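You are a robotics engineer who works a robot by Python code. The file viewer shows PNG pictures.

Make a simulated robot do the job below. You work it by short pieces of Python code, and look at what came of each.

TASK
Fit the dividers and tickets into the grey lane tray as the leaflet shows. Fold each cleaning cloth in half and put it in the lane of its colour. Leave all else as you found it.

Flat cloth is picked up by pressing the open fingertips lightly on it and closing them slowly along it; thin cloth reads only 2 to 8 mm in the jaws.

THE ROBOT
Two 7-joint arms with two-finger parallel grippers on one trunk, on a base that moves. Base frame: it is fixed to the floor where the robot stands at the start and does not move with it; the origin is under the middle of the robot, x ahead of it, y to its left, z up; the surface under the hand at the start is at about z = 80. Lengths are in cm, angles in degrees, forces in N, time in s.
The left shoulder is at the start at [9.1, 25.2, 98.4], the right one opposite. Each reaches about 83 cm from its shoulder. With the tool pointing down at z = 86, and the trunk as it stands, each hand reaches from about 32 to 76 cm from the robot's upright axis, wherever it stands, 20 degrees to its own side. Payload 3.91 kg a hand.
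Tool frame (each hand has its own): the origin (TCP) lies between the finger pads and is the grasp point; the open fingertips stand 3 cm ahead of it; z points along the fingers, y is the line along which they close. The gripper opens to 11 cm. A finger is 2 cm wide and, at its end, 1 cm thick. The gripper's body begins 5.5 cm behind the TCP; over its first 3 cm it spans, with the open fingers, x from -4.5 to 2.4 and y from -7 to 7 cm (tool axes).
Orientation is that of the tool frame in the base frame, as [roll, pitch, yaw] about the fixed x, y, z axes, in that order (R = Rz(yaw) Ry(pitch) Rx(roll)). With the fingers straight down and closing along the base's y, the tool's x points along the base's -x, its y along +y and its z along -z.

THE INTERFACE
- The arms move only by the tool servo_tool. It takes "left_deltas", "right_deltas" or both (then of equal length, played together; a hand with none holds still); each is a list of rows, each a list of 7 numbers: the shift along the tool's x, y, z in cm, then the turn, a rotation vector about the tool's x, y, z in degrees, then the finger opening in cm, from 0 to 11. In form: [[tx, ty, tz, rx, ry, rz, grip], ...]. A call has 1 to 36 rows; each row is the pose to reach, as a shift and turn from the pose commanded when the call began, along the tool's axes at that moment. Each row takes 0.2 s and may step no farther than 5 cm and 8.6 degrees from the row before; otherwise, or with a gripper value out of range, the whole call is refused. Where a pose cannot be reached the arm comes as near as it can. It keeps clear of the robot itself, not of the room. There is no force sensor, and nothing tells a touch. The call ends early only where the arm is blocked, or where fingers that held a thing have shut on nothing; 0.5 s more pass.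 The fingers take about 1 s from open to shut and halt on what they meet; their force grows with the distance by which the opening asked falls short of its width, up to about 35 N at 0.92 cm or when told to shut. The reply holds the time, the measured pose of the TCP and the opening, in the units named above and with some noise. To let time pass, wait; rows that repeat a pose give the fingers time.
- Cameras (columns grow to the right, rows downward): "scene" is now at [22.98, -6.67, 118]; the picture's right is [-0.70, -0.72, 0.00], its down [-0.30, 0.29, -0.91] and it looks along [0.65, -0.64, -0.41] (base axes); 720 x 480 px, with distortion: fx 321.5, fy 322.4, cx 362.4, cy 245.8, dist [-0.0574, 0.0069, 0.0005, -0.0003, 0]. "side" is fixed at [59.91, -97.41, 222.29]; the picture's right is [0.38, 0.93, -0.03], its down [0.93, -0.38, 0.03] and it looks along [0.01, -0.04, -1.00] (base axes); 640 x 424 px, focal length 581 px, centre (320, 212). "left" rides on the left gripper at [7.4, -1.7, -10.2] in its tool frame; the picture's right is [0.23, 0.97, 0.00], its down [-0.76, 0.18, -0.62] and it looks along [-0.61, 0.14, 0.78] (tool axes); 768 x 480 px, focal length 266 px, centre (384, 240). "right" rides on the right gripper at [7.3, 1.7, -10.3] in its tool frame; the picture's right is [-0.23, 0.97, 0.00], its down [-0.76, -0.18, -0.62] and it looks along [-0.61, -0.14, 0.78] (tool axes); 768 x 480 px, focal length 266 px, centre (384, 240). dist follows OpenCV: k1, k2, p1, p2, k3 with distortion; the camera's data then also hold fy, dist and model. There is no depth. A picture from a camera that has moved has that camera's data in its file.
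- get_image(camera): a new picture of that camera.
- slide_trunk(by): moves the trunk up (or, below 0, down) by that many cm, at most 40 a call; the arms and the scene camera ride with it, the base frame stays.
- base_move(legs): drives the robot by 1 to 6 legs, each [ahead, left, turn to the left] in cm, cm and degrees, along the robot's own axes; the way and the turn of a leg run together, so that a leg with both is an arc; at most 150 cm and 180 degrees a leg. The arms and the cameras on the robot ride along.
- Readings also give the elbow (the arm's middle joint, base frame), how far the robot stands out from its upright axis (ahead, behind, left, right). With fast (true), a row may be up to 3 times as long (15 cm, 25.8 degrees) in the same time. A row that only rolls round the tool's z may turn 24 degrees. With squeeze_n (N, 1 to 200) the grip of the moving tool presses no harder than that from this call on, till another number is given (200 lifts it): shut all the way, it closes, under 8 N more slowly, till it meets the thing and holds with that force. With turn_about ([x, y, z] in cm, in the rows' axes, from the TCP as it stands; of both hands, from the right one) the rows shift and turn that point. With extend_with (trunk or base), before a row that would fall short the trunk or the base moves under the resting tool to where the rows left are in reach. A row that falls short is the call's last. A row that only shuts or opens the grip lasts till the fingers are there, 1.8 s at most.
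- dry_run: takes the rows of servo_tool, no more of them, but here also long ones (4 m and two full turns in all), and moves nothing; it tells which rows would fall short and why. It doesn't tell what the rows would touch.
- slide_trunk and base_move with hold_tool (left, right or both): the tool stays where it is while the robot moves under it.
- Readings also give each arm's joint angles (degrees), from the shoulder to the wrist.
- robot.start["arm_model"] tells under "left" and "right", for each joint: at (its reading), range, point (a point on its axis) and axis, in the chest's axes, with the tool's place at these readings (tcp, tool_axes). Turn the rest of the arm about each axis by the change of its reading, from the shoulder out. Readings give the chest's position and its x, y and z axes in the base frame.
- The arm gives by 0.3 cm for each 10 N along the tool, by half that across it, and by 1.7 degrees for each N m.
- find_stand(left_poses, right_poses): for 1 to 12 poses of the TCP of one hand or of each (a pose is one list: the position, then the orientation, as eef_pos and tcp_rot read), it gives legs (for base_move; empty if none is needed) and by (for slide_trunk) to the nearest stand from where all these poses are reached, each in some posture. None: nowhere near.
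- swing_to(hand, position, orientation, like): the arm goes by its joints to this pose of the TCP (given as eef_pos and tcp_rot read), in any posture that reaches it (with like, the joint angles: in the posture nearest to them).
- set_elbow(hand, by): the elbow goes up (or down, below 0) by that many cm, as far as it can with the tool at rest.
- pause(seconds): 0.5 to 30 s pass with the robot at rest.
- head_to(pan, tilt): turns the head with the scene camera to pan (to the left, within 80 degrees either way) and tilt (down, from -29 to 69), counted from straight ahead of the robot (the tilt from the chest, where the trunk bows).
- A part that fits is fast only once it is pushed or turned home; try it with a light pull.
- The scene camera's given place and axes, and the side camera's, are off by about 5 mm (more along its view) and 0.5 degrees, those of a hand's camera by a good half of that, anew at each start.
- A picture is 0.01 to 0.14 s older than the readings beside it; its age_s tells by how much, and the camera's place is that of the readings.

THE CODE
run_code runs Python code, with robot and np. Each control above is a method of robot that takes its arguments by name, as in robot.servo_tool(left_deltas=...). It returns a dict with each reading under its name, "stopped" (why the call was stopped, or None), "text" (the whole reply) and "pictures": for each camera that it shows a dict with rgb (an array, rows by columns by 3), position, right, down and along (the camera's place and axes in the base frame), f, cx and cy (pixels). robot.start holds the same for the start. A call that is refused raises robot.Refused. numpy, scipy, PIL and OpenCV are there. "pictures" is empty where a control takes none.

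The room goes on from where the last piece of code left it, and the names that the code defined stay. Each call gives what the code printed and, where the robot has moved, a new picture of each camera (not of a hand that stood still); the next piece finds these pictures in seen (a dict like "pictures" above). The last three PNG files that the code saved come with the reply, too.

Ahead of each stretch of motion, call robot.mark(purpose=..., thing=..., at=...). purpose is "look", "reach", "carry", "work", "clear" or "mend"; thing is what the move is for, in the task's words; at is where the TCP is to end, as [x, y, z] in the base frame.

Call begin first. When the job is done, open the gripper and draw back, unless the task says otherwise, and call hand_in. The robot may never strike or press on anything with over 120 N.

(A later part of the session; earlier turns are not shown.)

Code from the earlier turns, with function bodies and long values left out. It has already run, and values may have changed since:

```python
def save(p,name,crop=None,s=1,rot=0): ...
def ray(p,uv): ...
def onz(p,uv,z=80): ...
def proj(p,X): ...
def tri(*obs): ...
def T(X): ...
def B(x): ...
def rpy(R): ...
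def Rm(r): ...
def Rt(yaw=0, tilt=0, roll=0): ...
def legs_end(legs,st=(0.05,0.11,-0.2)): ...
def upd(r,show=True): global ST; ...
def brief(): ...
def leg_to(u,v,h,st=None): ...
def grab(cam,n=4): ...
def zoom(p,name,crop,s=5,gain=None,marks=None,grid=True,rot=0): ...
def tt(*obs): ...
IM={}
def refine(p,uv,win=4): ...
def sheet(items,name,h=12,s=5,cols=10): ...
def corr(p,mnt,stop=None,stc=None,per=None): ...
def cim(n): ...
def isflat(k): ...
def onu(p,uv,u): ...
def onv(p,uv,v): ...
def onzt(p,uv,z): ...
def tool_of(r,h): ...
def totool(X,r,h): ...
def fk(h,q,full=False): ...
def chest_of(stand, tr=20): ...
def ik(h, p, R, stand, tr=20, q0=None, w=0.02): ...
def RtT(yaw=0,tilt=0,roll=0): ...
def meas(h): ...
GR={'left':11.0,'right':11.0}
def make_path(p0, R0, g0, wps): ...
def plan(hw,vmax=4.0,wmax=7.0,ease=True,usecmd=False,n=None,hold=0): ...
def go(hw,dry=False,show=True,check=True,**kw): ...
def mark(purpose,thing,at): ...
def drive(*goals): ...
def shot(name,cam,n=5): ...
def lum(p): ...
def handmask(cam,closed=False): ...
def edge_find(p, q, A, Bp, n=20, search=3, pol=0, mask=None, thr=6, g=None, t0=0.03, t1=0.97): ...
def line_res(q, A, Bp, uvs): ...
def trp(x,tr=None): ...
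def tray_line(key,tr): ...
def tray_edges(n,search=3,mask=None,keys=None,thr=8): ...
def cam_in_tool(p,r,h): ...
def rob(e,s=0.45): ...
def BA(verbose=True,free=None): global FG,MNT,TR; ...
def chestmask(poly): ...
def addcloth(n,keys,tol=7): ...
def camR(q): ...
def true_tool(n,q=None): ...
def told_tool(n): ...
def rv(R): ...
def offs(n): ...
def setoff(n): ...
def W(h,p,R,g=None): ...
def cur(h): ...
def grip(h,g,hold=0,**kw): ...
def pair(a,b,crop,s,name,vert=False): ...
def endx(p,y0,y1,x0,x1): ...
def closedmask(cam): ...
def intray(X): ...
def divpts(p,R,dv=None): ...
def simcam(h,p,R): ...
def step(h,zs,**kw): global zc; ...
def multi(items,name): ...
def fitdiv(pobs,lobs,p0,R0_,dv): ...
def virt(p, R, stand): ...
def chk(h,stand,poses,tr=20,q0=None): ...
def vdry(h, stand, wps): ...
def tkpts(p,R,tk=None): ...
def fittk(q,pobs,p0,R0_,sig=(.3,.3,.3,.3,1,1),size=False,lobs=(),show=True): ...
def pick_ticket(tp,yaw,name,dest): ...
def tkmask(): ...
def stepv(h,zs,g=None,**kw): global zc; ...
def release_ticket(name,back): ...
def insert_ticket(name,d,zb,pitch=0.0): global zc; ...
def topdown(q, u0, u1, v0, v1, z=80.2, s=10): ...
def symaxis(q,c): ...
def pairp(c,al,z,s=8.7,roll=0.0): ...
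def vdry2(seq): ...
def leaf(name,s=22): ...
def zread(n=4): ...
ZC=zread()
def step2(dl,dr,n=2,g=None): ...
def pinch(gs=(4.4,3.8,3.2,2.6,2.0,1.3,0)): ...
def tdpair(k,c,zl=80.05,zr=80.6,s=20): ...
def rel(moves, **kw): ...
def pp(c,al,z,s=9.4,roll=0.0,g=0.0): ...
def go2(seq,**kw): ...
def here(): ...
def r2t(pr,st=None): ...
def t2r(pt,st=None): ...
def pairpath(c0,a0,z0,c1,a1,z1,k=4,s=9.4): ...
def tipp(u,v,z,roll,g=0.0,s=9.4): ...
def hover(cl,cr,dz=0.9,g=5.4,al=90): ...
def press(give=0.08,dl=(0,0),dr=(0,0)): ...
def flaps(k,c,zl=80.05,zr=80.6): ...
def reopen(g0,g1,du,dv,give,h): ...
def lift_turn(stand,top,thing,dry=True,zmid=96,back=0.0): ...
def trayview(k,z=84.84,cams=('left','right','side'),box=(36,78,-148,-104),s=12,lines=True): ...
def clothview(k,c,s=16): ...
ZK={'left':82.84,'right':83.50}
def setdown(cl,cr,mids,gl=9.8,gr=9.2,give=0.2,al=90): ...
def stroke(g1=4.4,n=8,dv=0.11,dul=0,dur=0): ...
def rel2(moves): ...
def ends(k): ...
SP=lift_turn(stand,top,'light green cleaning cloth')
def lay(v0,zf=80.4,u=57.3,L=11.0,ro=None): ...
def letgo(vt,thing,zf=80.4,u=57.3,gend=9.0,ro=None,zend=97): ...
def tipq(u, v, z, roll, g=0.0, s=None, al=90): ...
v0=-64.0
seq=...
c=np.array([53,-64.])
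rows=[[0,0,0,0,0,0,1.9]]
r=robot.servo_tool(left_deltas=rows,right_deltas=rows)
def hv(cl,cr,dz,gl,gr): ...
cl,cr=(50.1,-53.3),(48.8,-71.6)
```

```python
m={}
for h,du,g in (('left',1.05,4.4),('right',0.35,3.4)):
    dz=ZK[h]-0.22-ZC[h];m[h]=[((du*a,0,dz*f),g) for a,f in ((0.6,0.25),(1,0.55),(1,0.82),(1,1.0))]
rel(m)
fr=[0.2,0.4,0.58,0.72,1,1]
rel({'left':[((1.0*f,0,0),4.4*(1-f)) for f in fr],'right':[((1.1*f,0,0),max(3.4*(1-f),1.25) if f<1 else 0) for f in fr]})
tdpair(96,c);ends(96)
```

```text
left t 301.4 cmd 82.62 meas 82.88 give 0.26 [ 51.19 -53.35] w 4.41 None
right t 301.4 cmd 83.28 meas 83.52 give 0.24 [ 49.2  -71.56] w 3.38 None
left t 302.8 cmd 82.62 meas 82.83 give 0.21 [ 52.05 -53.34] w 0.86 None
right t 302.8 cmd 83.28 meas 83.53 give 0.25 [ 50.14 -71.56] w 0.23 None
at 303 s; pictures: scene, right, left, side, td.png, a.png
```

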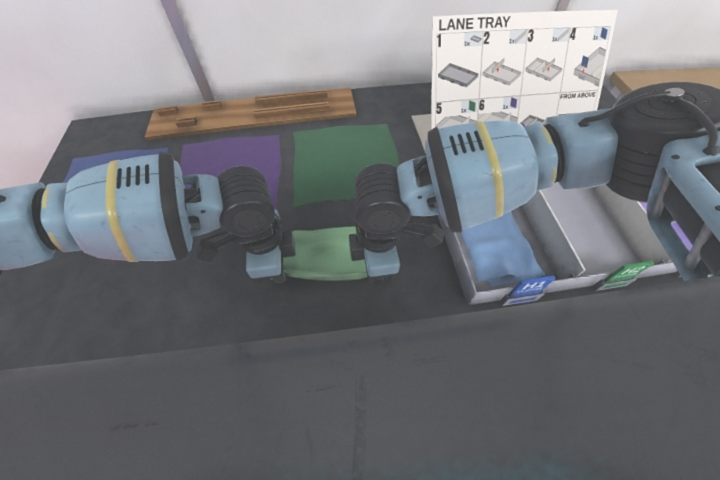

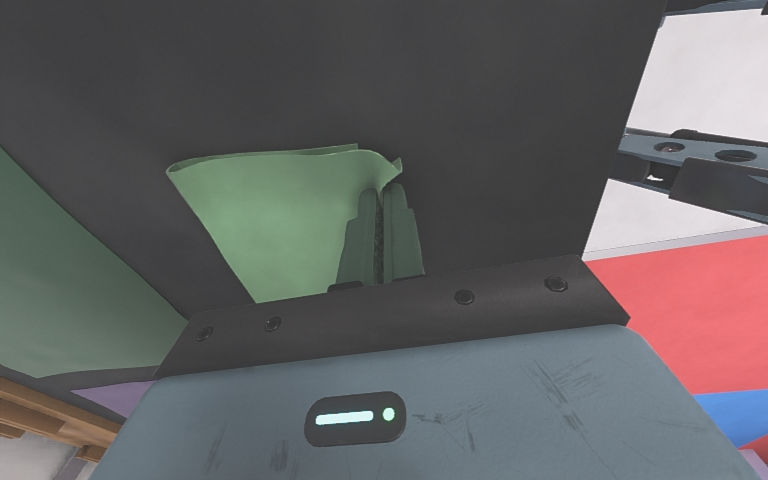

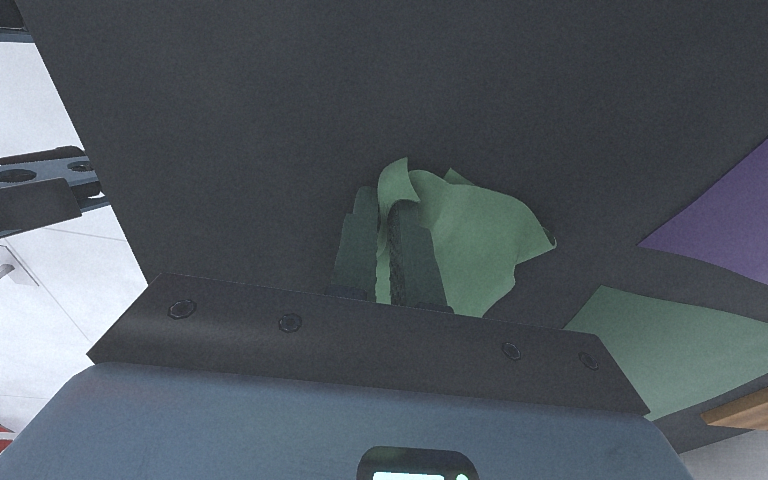

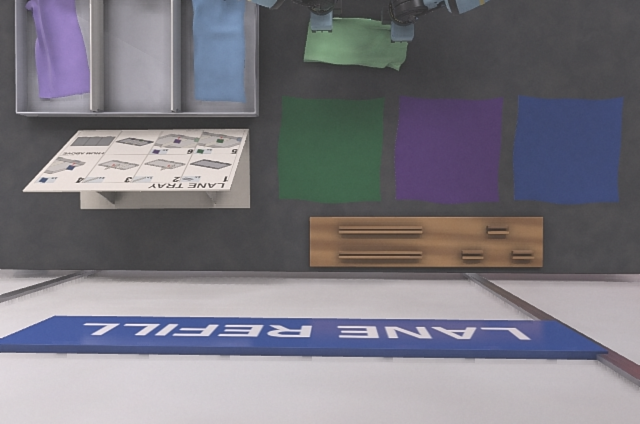

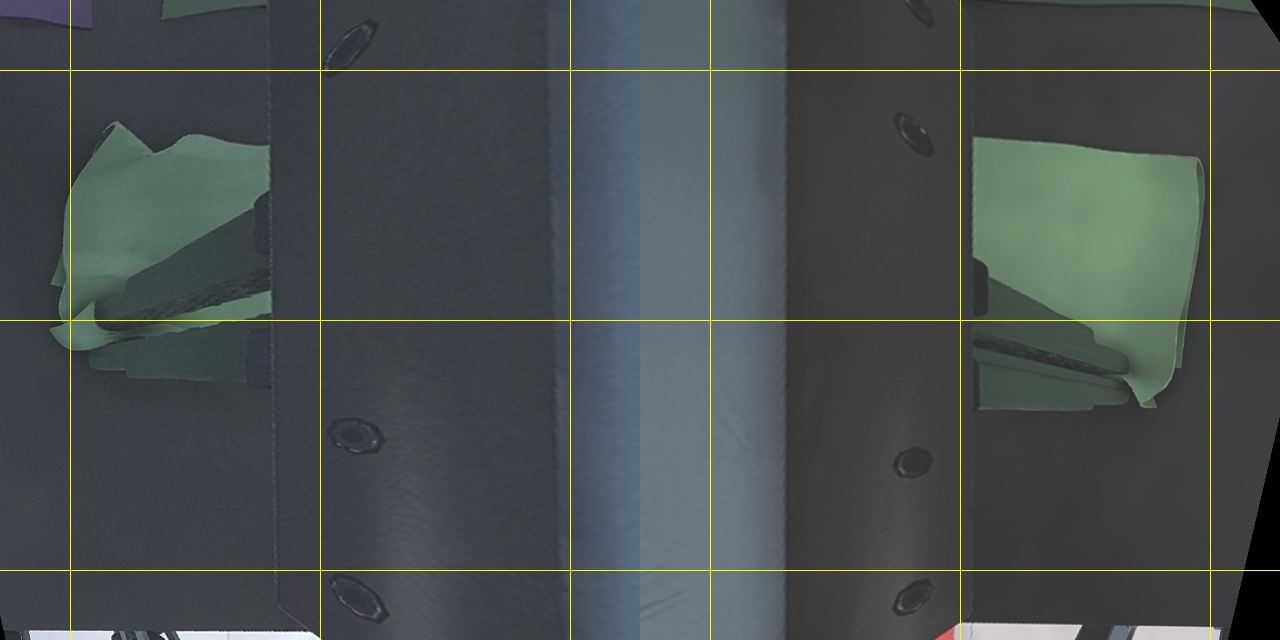

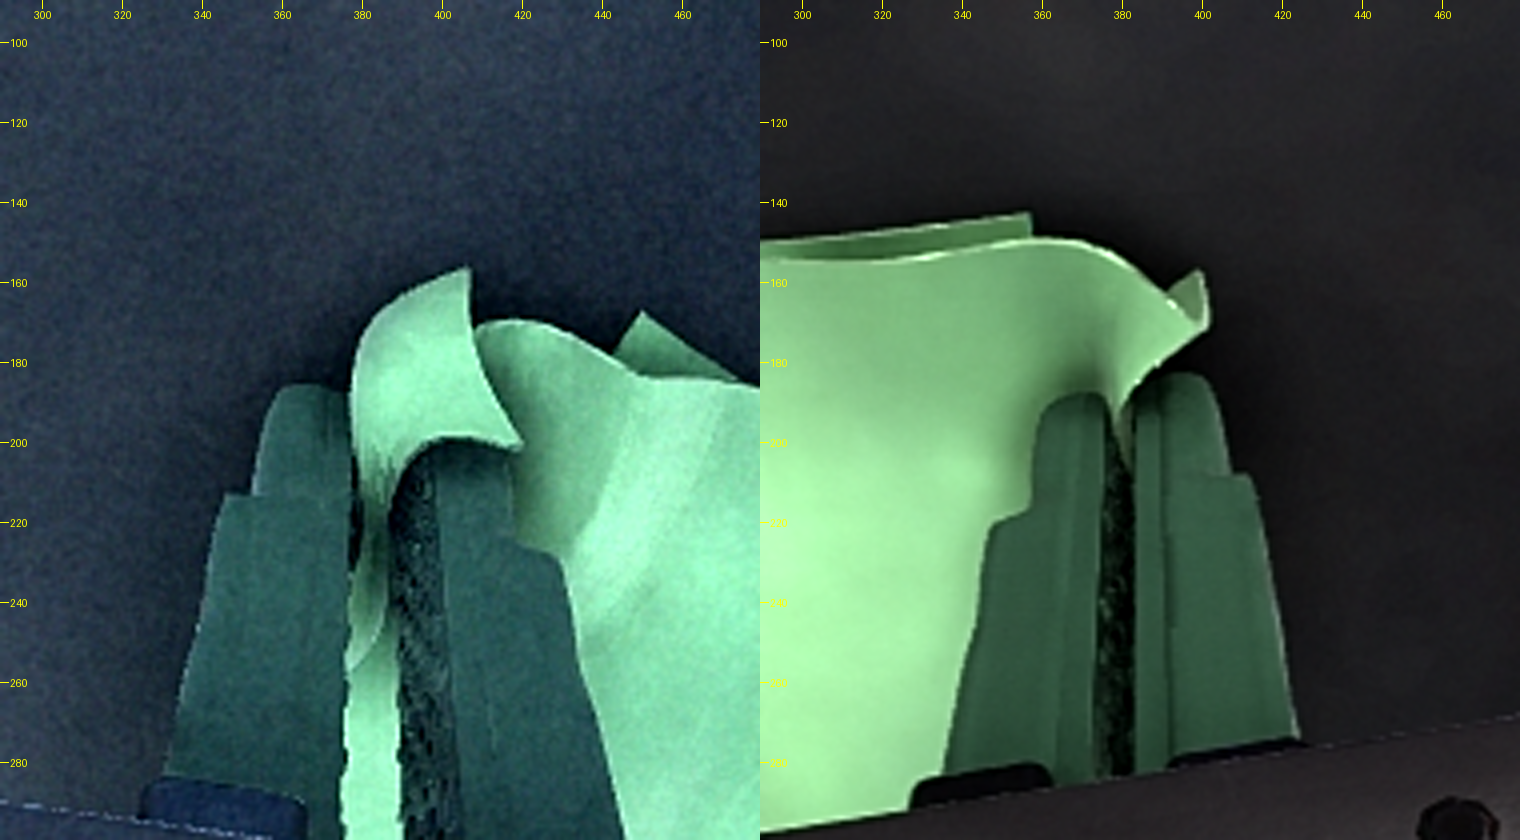

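```python
mark('mend','light green cleaning cloth',[42,-62.5,84])
SP=9.2;v0=-62.5
first={h:(meas(h)[0]+[0.7,0,3.5],meas(h)[1],0.0) for h in ('left','right')}
seq=[first,tipq(56,v0,90,-3),tipq(62,v0,100,-8),tipq(66.5,v0,107,-12)]
go2(seq,dry=True,vmax=2.2)
go2(seq,vmax=2.2)
shot('C97','scene',3);zoom(IM['C97'][0],'/tmp/c.png',(220,60,460,260),4,'auto')
```

```text
17 rows: every row is in reach
t 306.7 stopped None base uvh [  7.81 -64.19  -0.4 ] chest [ 11.07 -64.   119.24] out [63.0, 28.0, 43.0, 39.0] trunk [-44.4, 7.0]
  left [ 66.04 -53.38 109.31] z [ 0.21  0.   -0.98] y [ 0.98 -0.    0.21] w 0.84 q [123.5, 23.7, -91.6, 83.1, 89.8, -88.4, -30.5] elb [ 44.19 -28.39 124.89]
  right [ 66.13 -71.68 109.77] z [ 0.2   0.   -0.98] y [-0.98 -0.   -0.2 ] w 0.23 q [127.3, 17.7, -96.9, 78.3, 95.0, -85.2, -30.3] elb [ 44.14 -96.66 127.  ]
   left 17 rows; err [ 0.11 -0.08 -0.15] [ 0.1 -0.2 -0.2]
   right 17 rows; err [ 0.19  0.02 -0.27] [-0.   0.3  0.1]
at 308 s; pictures: scene, right, left, side, c.png
```

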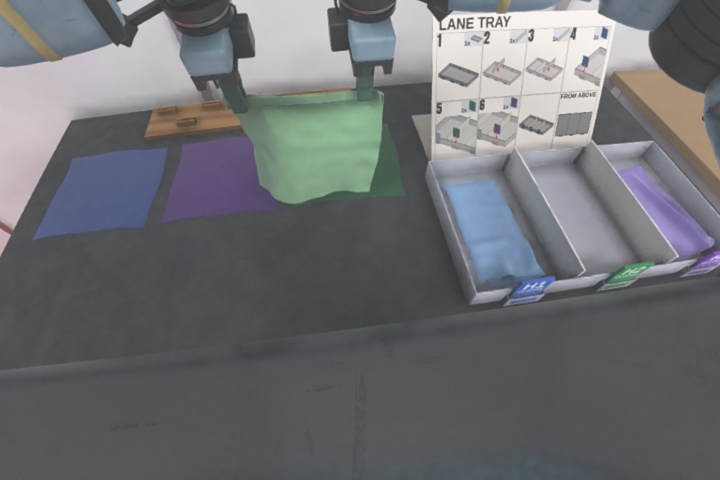

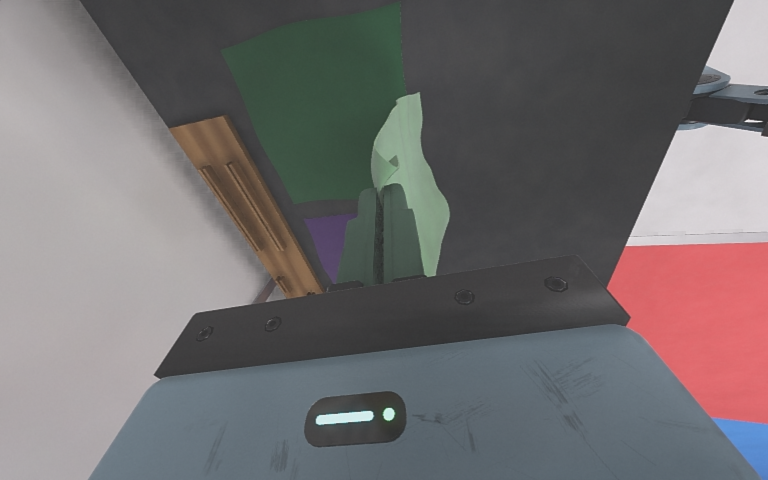

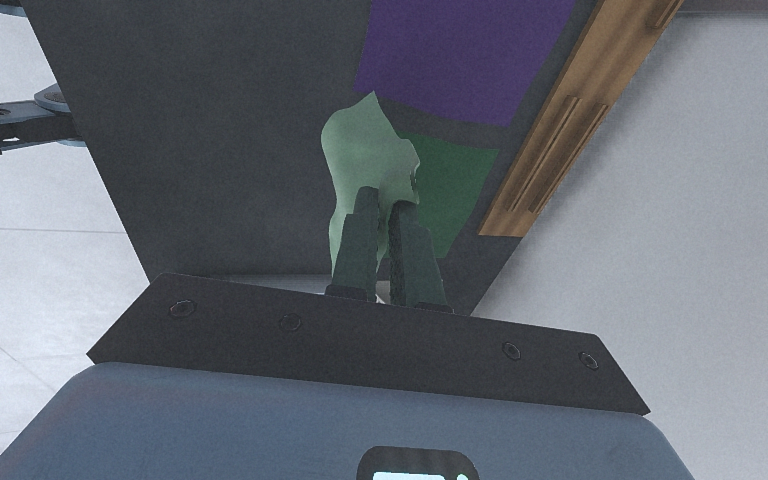

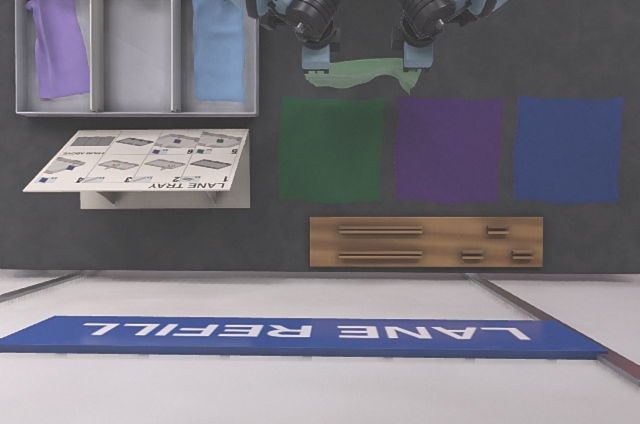

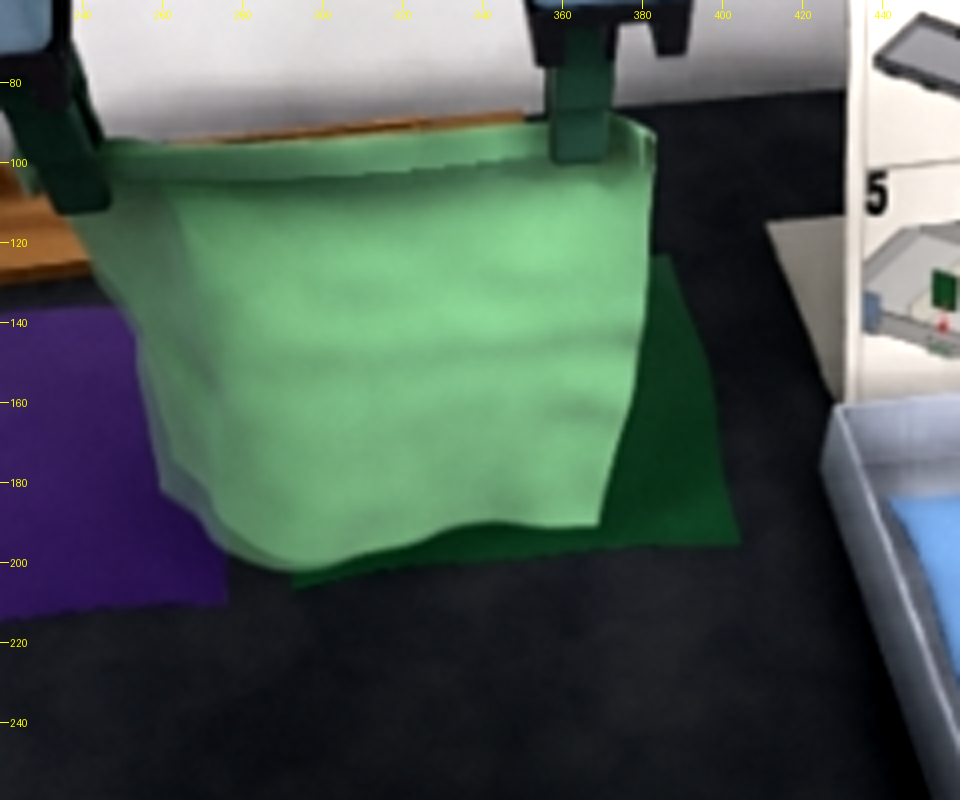

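```python
seq=[tipq(62.3,v0,103.2,-12,s=9.3),tipq(51,v0,91.5,-10,s=9.3),tipq(43,v0,83.2,-8,s=9.3),tipq(40.6,v0,81.2,-8,s=9.3)]
go2(seq,dry=True,vmax=2.0)
go2(seq,vmax=2.0)
c=np.array([52,-62.5]);shot('C98','scene',3);tdpair(98,c,zl=80.05,zr=80.6)
```

```text
21 rows: every row is in reach
t 314.1 stopped None base uvh [  7.81 -64.19  -0.4 ] chest [ 10.99 -63.99 119.42] out [44.0, 28.0, 48.0, 42.0] trunk [-44.4, 7.0]
  left [ 40.12 -53.24  83.59] z [ 0.14  0.   -0.99] y [ 0.99 -0.    0.14] w 0.84 q [97.9, 31.7, -110.8, 129.6, 55.0, -79.0, 15.2] elb [ 41.94 -23.93 110.7 ]
  right [ 40.3  -71.74  84.22] z [ 0.14 -0.   -0.99] y [-0.99  0.   -0.14] w 0.23 q [105.7, 22.5, -116.5, 126.5, 59.7, -73.7, 21.2] elb [ 44.1  -99.71 114.21]
   left 21 rows; err [-0.1  -0.04 -0.1 ] [ 0.2 -0.  -0.1]
   right 21 rows; err [ 0.08  0.06 -0.05] [-0.2 -0.2 -0.1]
at 314 s; pictures: scene, right, left, side, td.png
```

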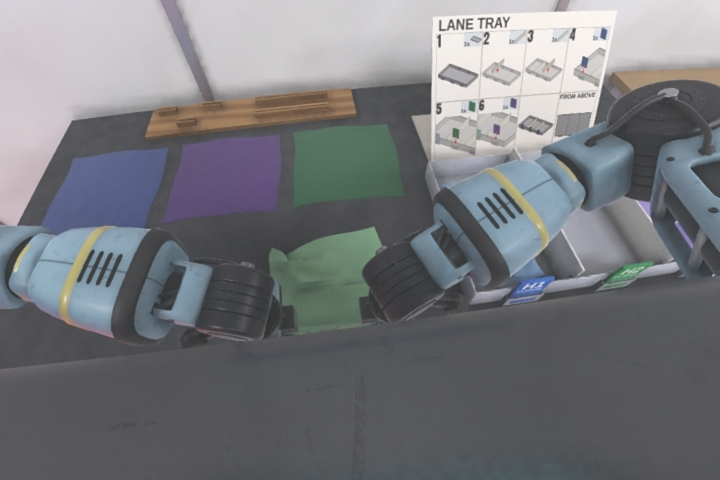

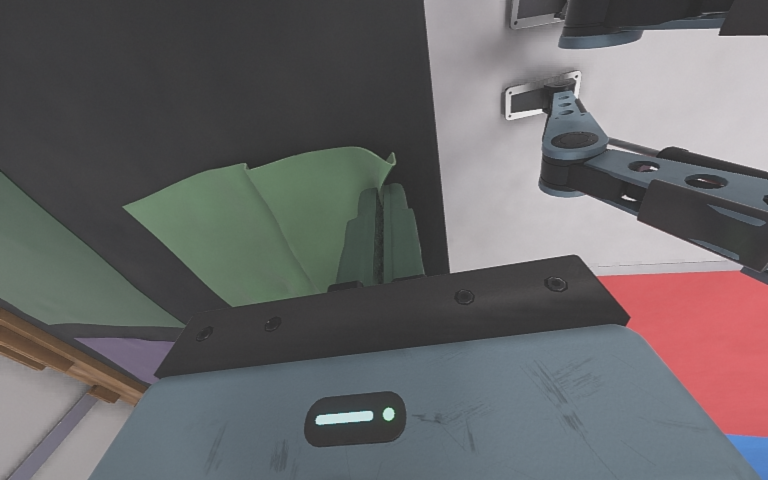

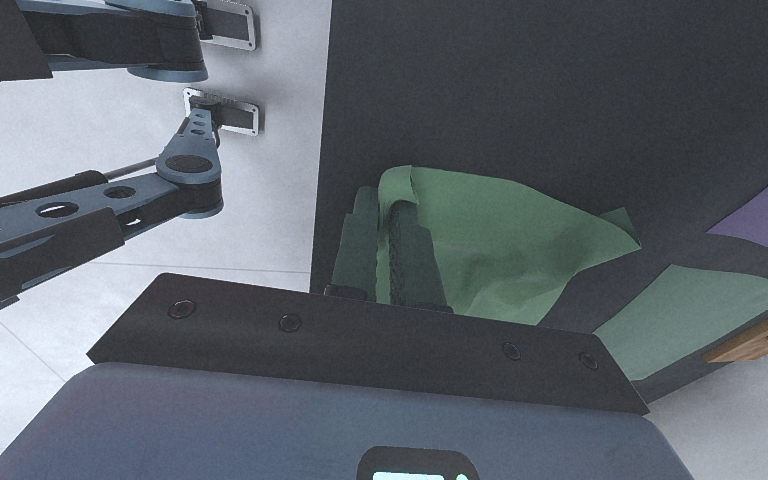

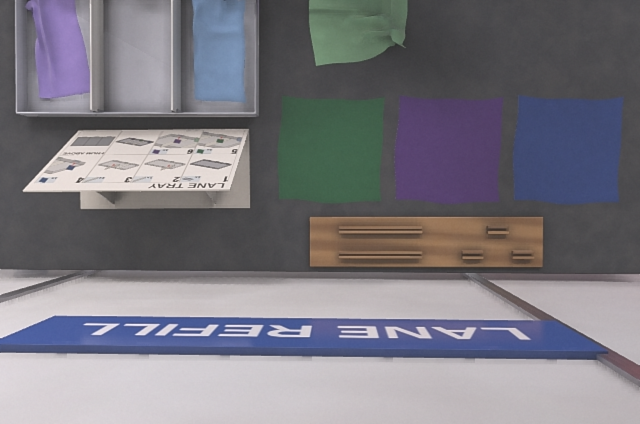

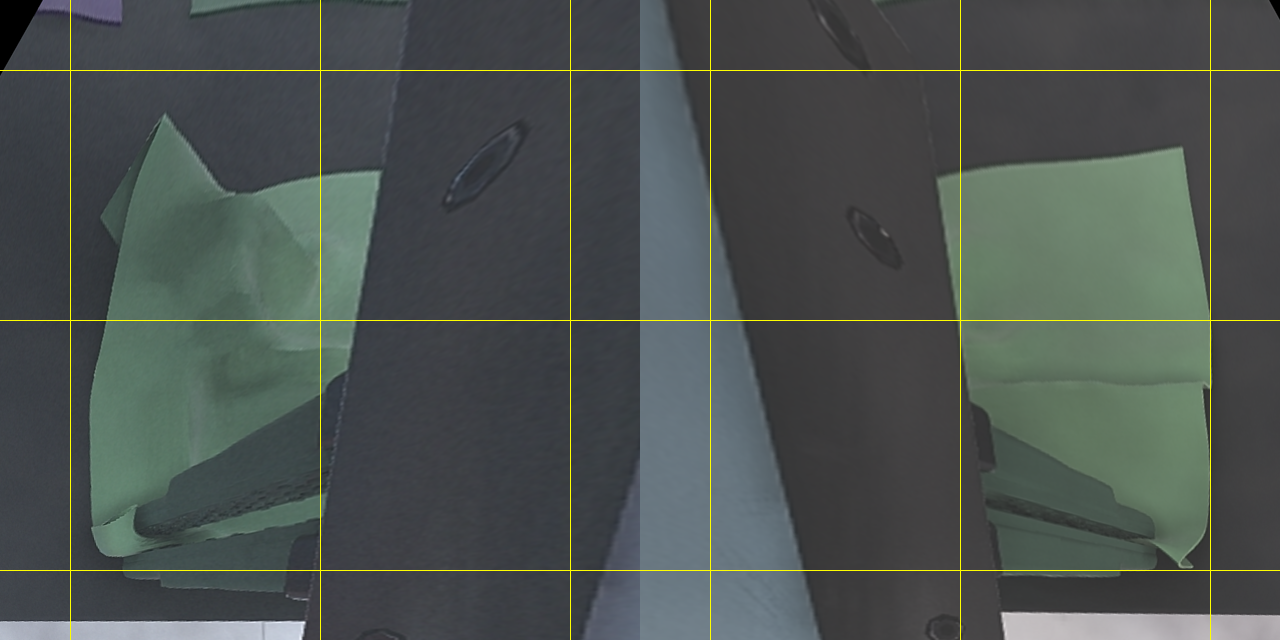

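```python
p=shot('S98','side',5);zoom(p,'/tmp/a.png',(295,0,420,75),8,'auto')
zoom(IM['R98'][0],'/tmp/b.png',(110,130,420,320),4,'auto');zoom(IM['L98'][0],'/tmp/c.png',(350,150,660,340),4,'auto')
```

```text
at 314 s; pictures: a.png, b.png, c.png
```

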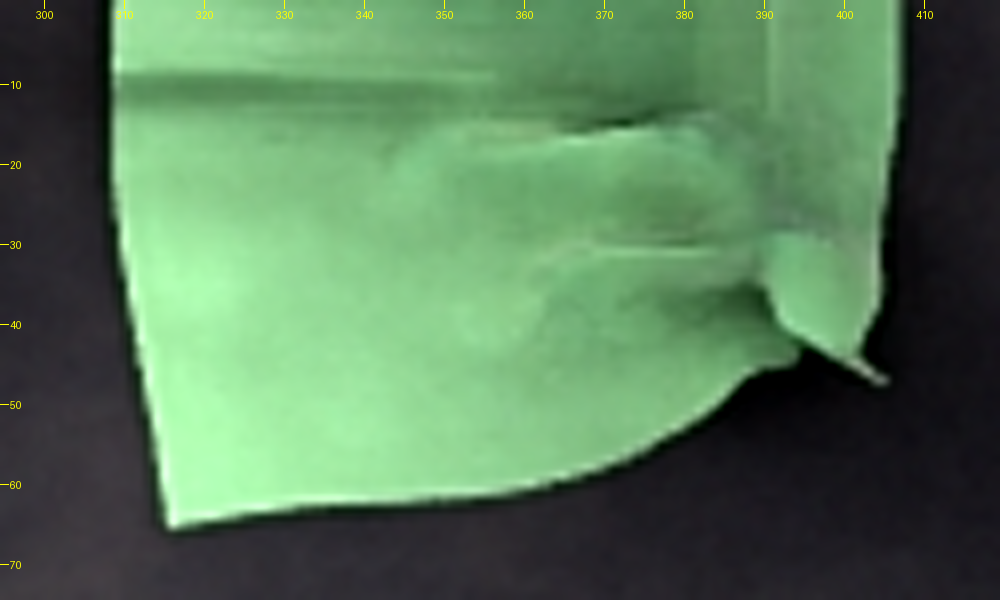

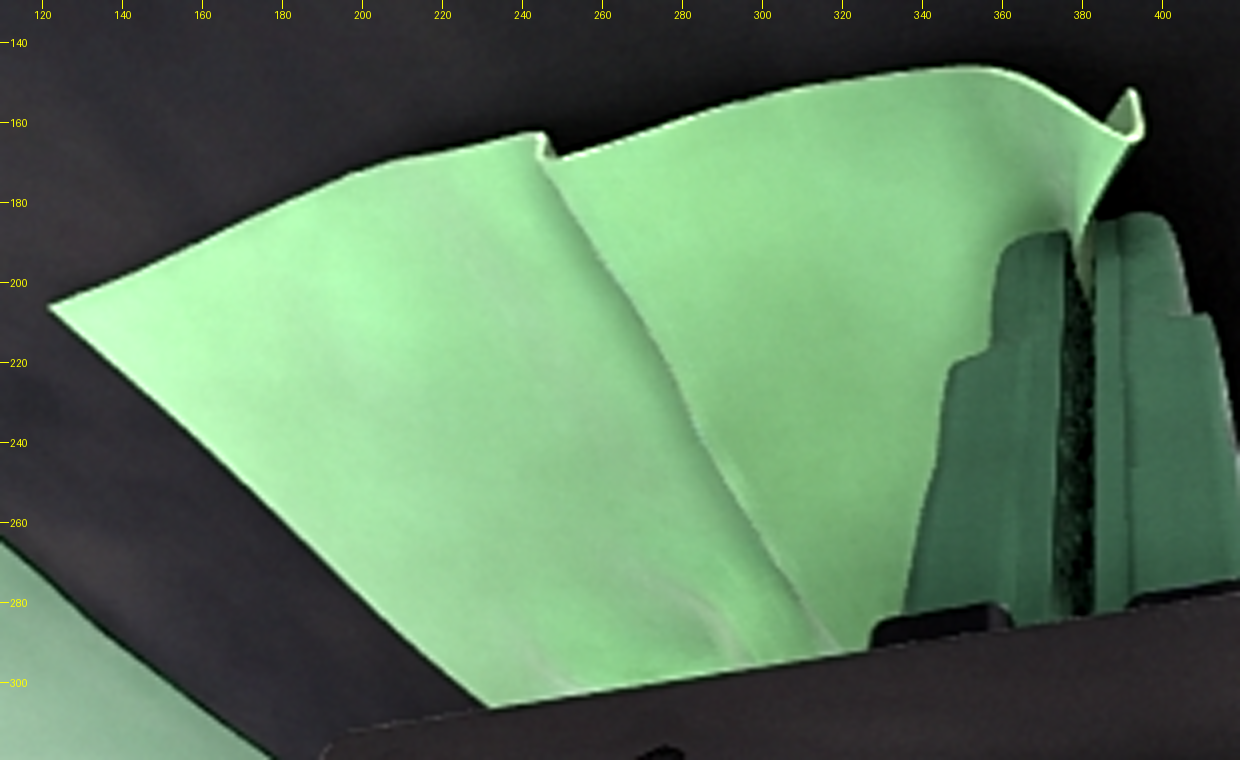

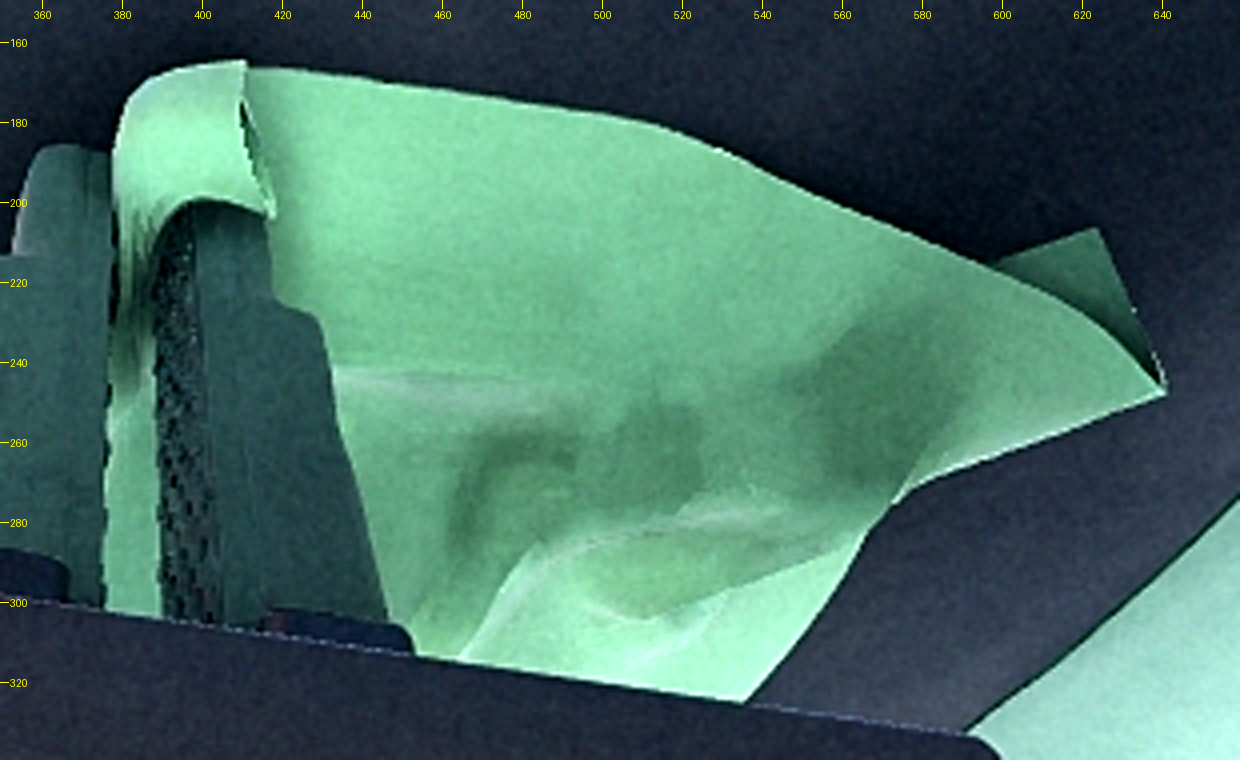

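```python
SP=9.75
seq=[tipq(43,v0,85,-8,s=9.5),tipq(52,v0,95,-6),tipq(57.5,v0,102,-4),tipq(58.5,v0,107,-3)]
go2(seq,vmax=1.8)
shot('C99','scene',1);zoom(IM['C99'][0],'/tmp/c.png',(210,80,450,280),4,'auto')
```

```text
t 318.5 stopped None base uvh [  7.81 -64.19  -0.4 ] chest [ 11.03 -63.99 119.23] out [56.0, 28.0, 45.0, 42.0] trunk [-44.4, 7.0]
  left [ 58.32 -53.02 109.61] z [ 0.05 -0.01 -1.  ] y [1.   0.   0.05] w 0.71 q [124.2, 28.8, -89.8, 95.5, 99.1, -93.4, -22.5] elb [ 43.06 -25.63 125.21]
  right [ 58.33 -71.99 110.19] z [ 0.05  0.02 -1.  ] y [-1.   -0.   -0.05] w 0.23 q [128.8, 23.2, -95.1, 92.0, 103.6, -88.8, -22.3] elb [ 43.07 -99.81 127.71]
   left 20 rows; err [-0.03 -0.27  0.09] [-0.7  0.   0. ]
   right 20 rows; err [-0.03  0.26  0.09] [1.4 0.  0.2]
at 319 s; pictures: scene, right, left, side, c.png
```

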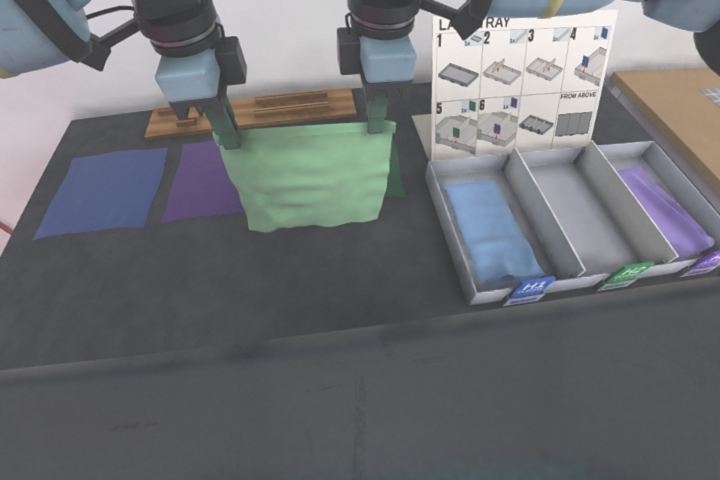

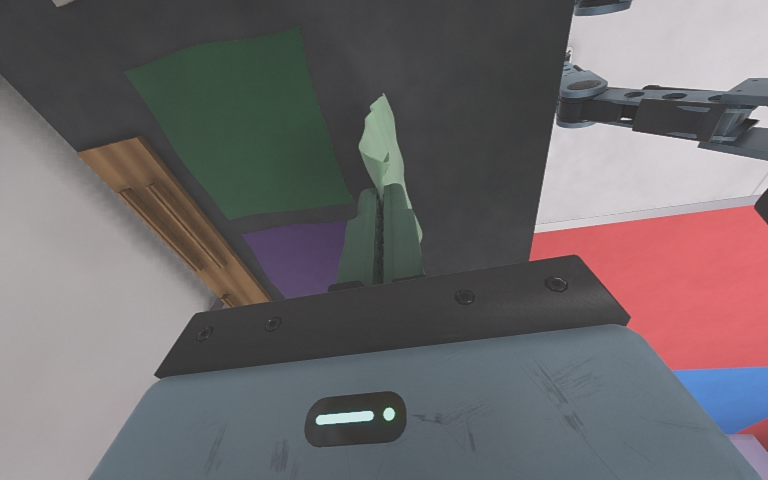

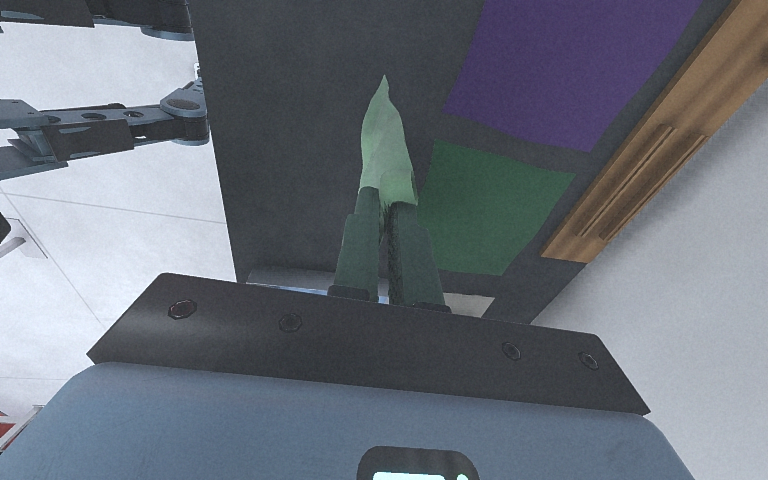

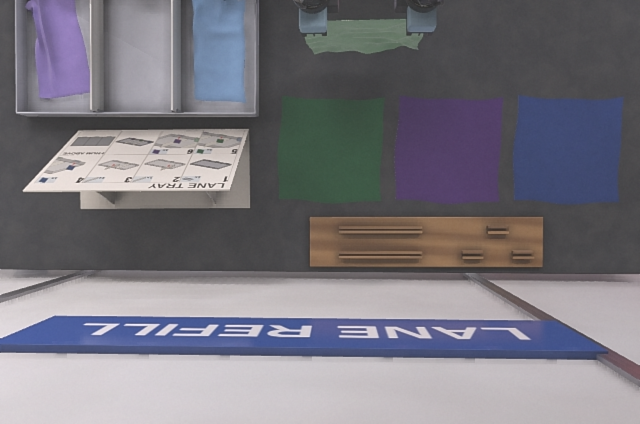

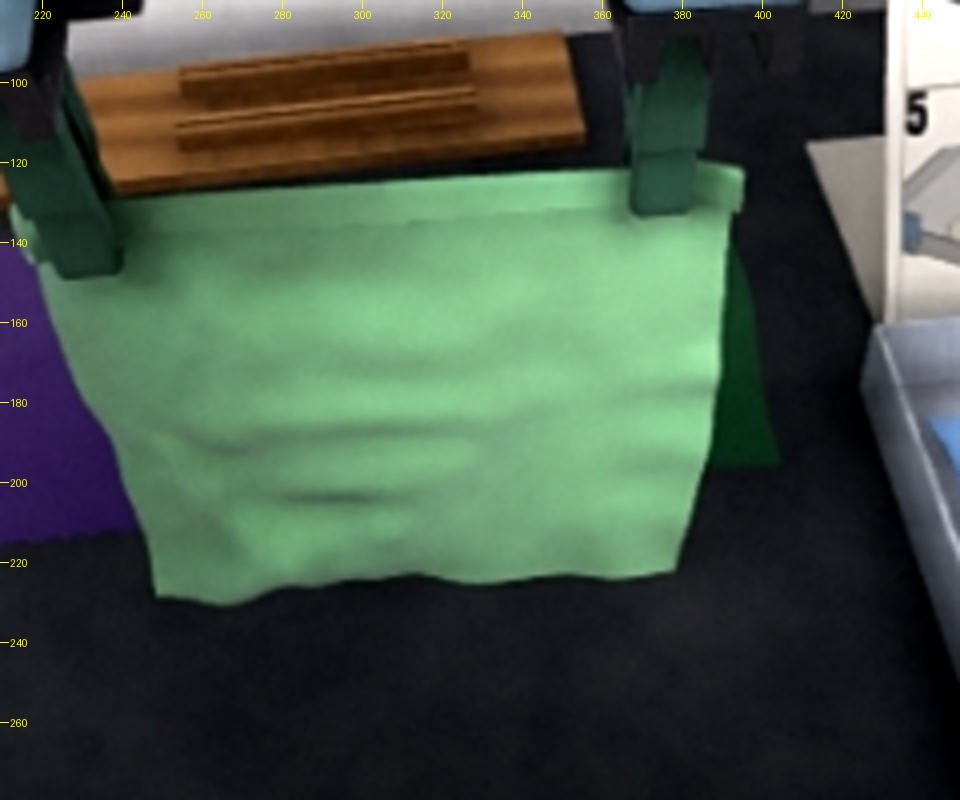

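```python
def onu(q,uv,u):
    a=onzt(q,uv,80.);b=onzt(q,uv,100.);t=(u-a[0])/(b[0]-a[0]);return a+t*(b-a)
q=cim('C99')
for nm,uv in (('tipL',(231,149)),('tipR',(375,133)),('BL',(248,228)),('B1',(266,231)),('Bm',(330,225)),('BR',(378,222)),('lip',(300,136)),('crest',(300,125))): print(nm,onu(q,uv,58.3 if nm[:3]!='tip' else 57.3))
p=shot('S99','side',2);q=cim('S99')
for nm,uv in (('a',(313,55)),('b',(365,53)),('c',(420,48))): print(nm,onzt(q,uv,84))
```

```text
tipL [ 57.3  -52.63 106.64]
tipR [ 57.3  -71.57 106.79]
BL [ 58.3  -49.27  88.01]
B1 [ 58.3  -52.1   86.44]
Bm [ 58.3  -63.87  85.9 ]
BR [ 58.3  -73.03  85.01]
lip [ 58.3  -61.66 106.7 ]
crest [ 58.3  -61.93 108.42]
a [ 59.43 -73.17  84.  ]
b [ 58.96 -60.91  84.  ]
c [ 57.79 -48.03  84.  ]
at 320 s; pictures: none, as the robot has not moved
```

```python
SP=9.55
seq=[tipq(65,v0,106.3,-10),tipq(67.6,v0,105,-13),tipq(65.2,v0,102.5,-13),tipq(52,v0,90.5,-10),tipq(43.5,v0,82.8,-8),tipq(40.2,v0,81.2,-8)]
go2(seq,dry=True,vmax=1.7)
go2(seq,vmax=1.7)
c=np.array([52,-62.5]);tdpair(100,c,zl=80.05,zr=80.6)
p=shot('S100','side',3);zoom(p,'/tmp/a.png',(295,0,420,75),8,'auto')
```

```text
29 rows: every row is in reach
t 326.6 stopped None base uvh [  7.81 -64.19  -0.4 ] chest [ 11.04 -63.98 119.23] out [43.0, 28.0, 48.0, 43.0] trunk [-44.4, 7.0]
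  left [ 39.88 -52.95  83.83] z [ 0.14 -0.01 -0.99] y [ 0.99 -0.    0.14] w 0.69 q [98.9, 32.7, -111.3, 131.2, 54.4, -78.2, 15.6] elb [ 41.79 -23.33 111.  ]
  right [ 39.89 -72.31  84.34] z [ 0.14  0.   -0.99] y [-0.99 -0.   -0.14] w 0.23 q [105.8, 24.0, -116.2, 128.1, 59.5, -74.0, 20.8] elb [  43.86 -100.46  114.01]
   left 29 rows; err [0.06 0.   0.14] [-0.7 -0.3 -0.3]
   right 29 rows; err [ 0.07 -0.26  0.07] [0.1 0.1 0.2]
at 327 s; pictures: scene, right, left, side, td.png, a.png
```

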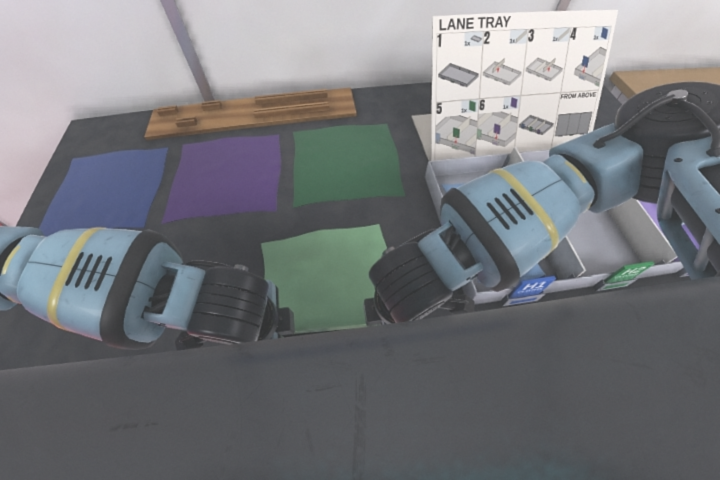

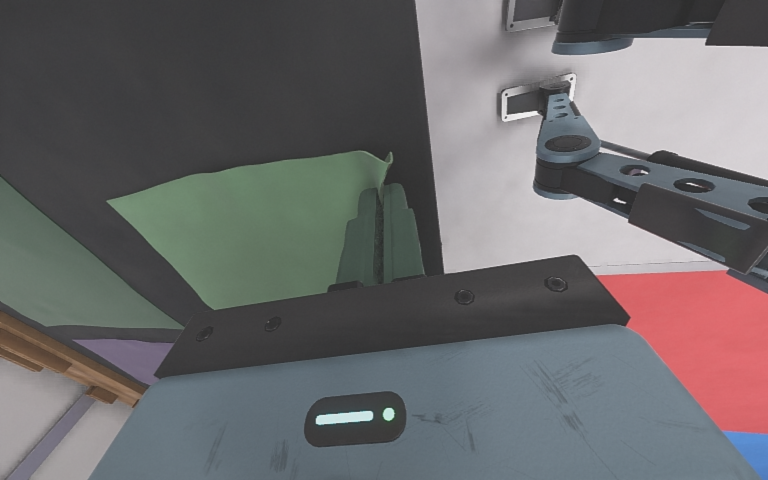

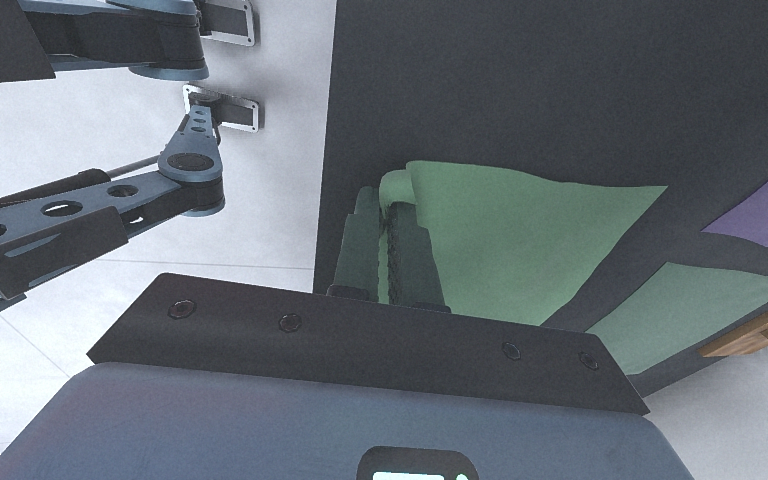

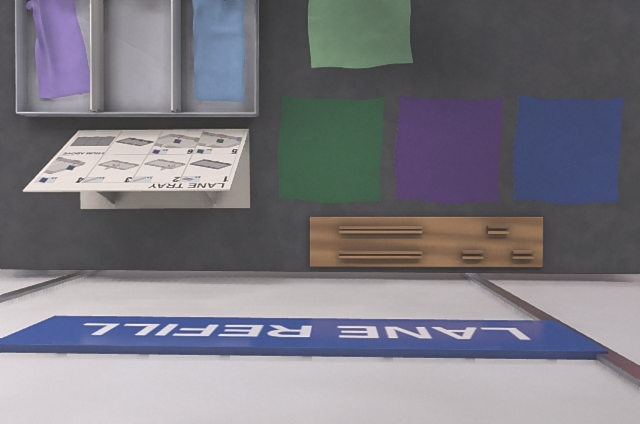

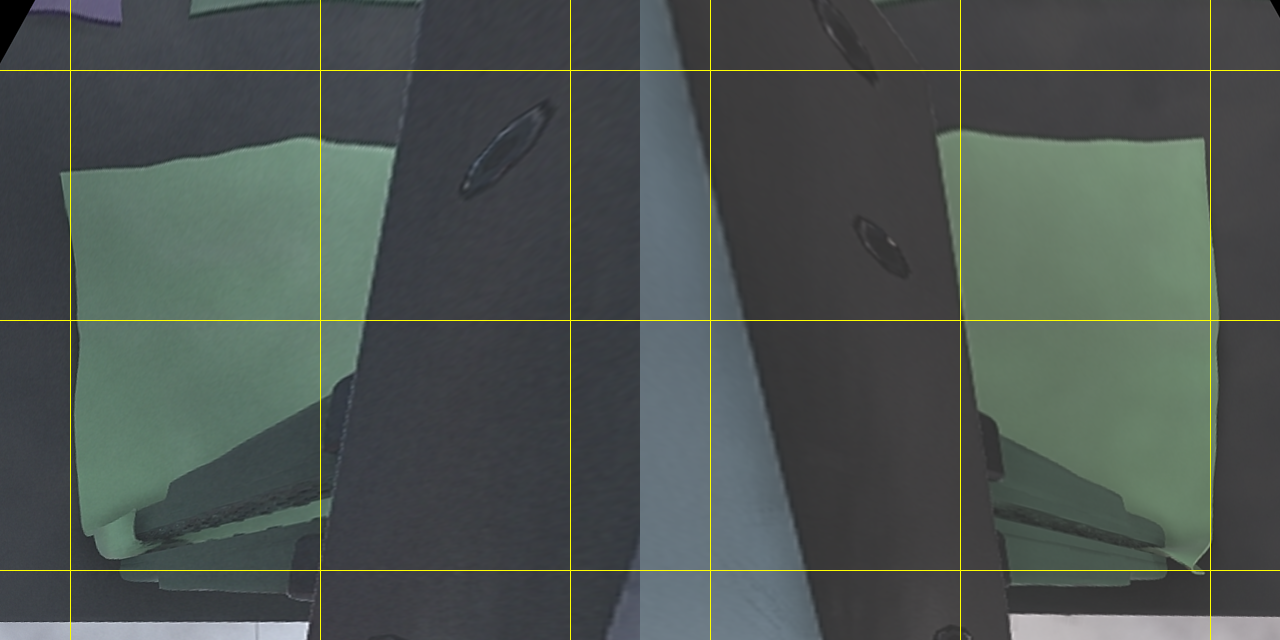

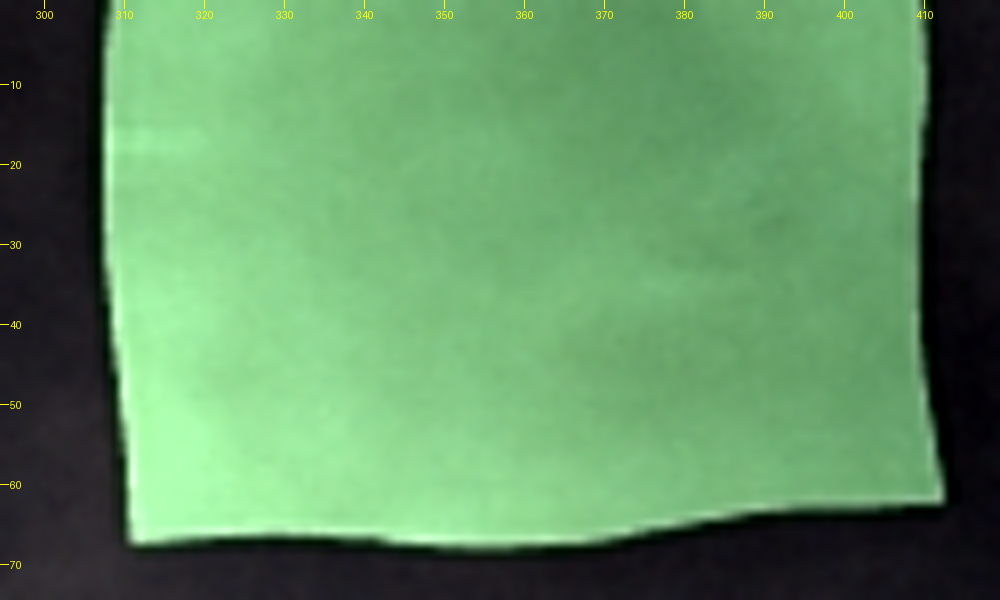

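```python
rows=[[0,0,0,0,0,0,1.9]]
r=robot.servo_tool(left_deltas=rows,right_deltas=rows);upd(r,False);GR['left']=GR['right']=1.9
mark('reach','light green cleaning cloth',[48,-62.7,83])
ZK={'left':82.84,'right':83.50}
setdown((47.35,-52.8),(48.75,-72.8),[tipq(39.7,v0,85.3,-8,1.9,s=9.55),tipq(44,v0,86.3,-3,5.5,s=9.8)],gl=7.8,gr=7.8)
c=np.array([48,-62.7]);tdpair(101,c);flaps(101,c);
```

```text
10 every row is in reach
t 329.6 stopped None base uvh [  7.81 -64.19  -0.4 ] chest [ 10.99 -63.99 119.24] out [46.0, 28.0, 47.0, 43.0] trunk [-44.4, 7.0]
  left [ 47.38 -52.86  82.85] z [-0.    0.01 -1.  ] y [ 1.  0. -0.] w 7.77 q [100.0, 31.3, -106.9, 112.1, 71.7, -73.5, -4.4] elb [ 42.35 -24.18 111.69]
  right [ 48.8  -72.75  83.47] z [ 0.   -0.01 -1.  ] y [-1.  0. -0.] w 7.71 q [106.3, 24.2, -112.6, 107.2, 77.3, -68.6, -3.7] elb [  43.91 -100.52  114.49]
left give 0.21
right give 0.17
left: far edge 59.93 near edge 36.98 len 22.95 | flaps far 8.66 near 6.52 w 7.77
right: far edge 61.23 near edge 36.83 len 24.40 | flaps far 8.57 near 8.12 w 7.71
at 330 s; pictures: scene, right, left, side, td.png
```

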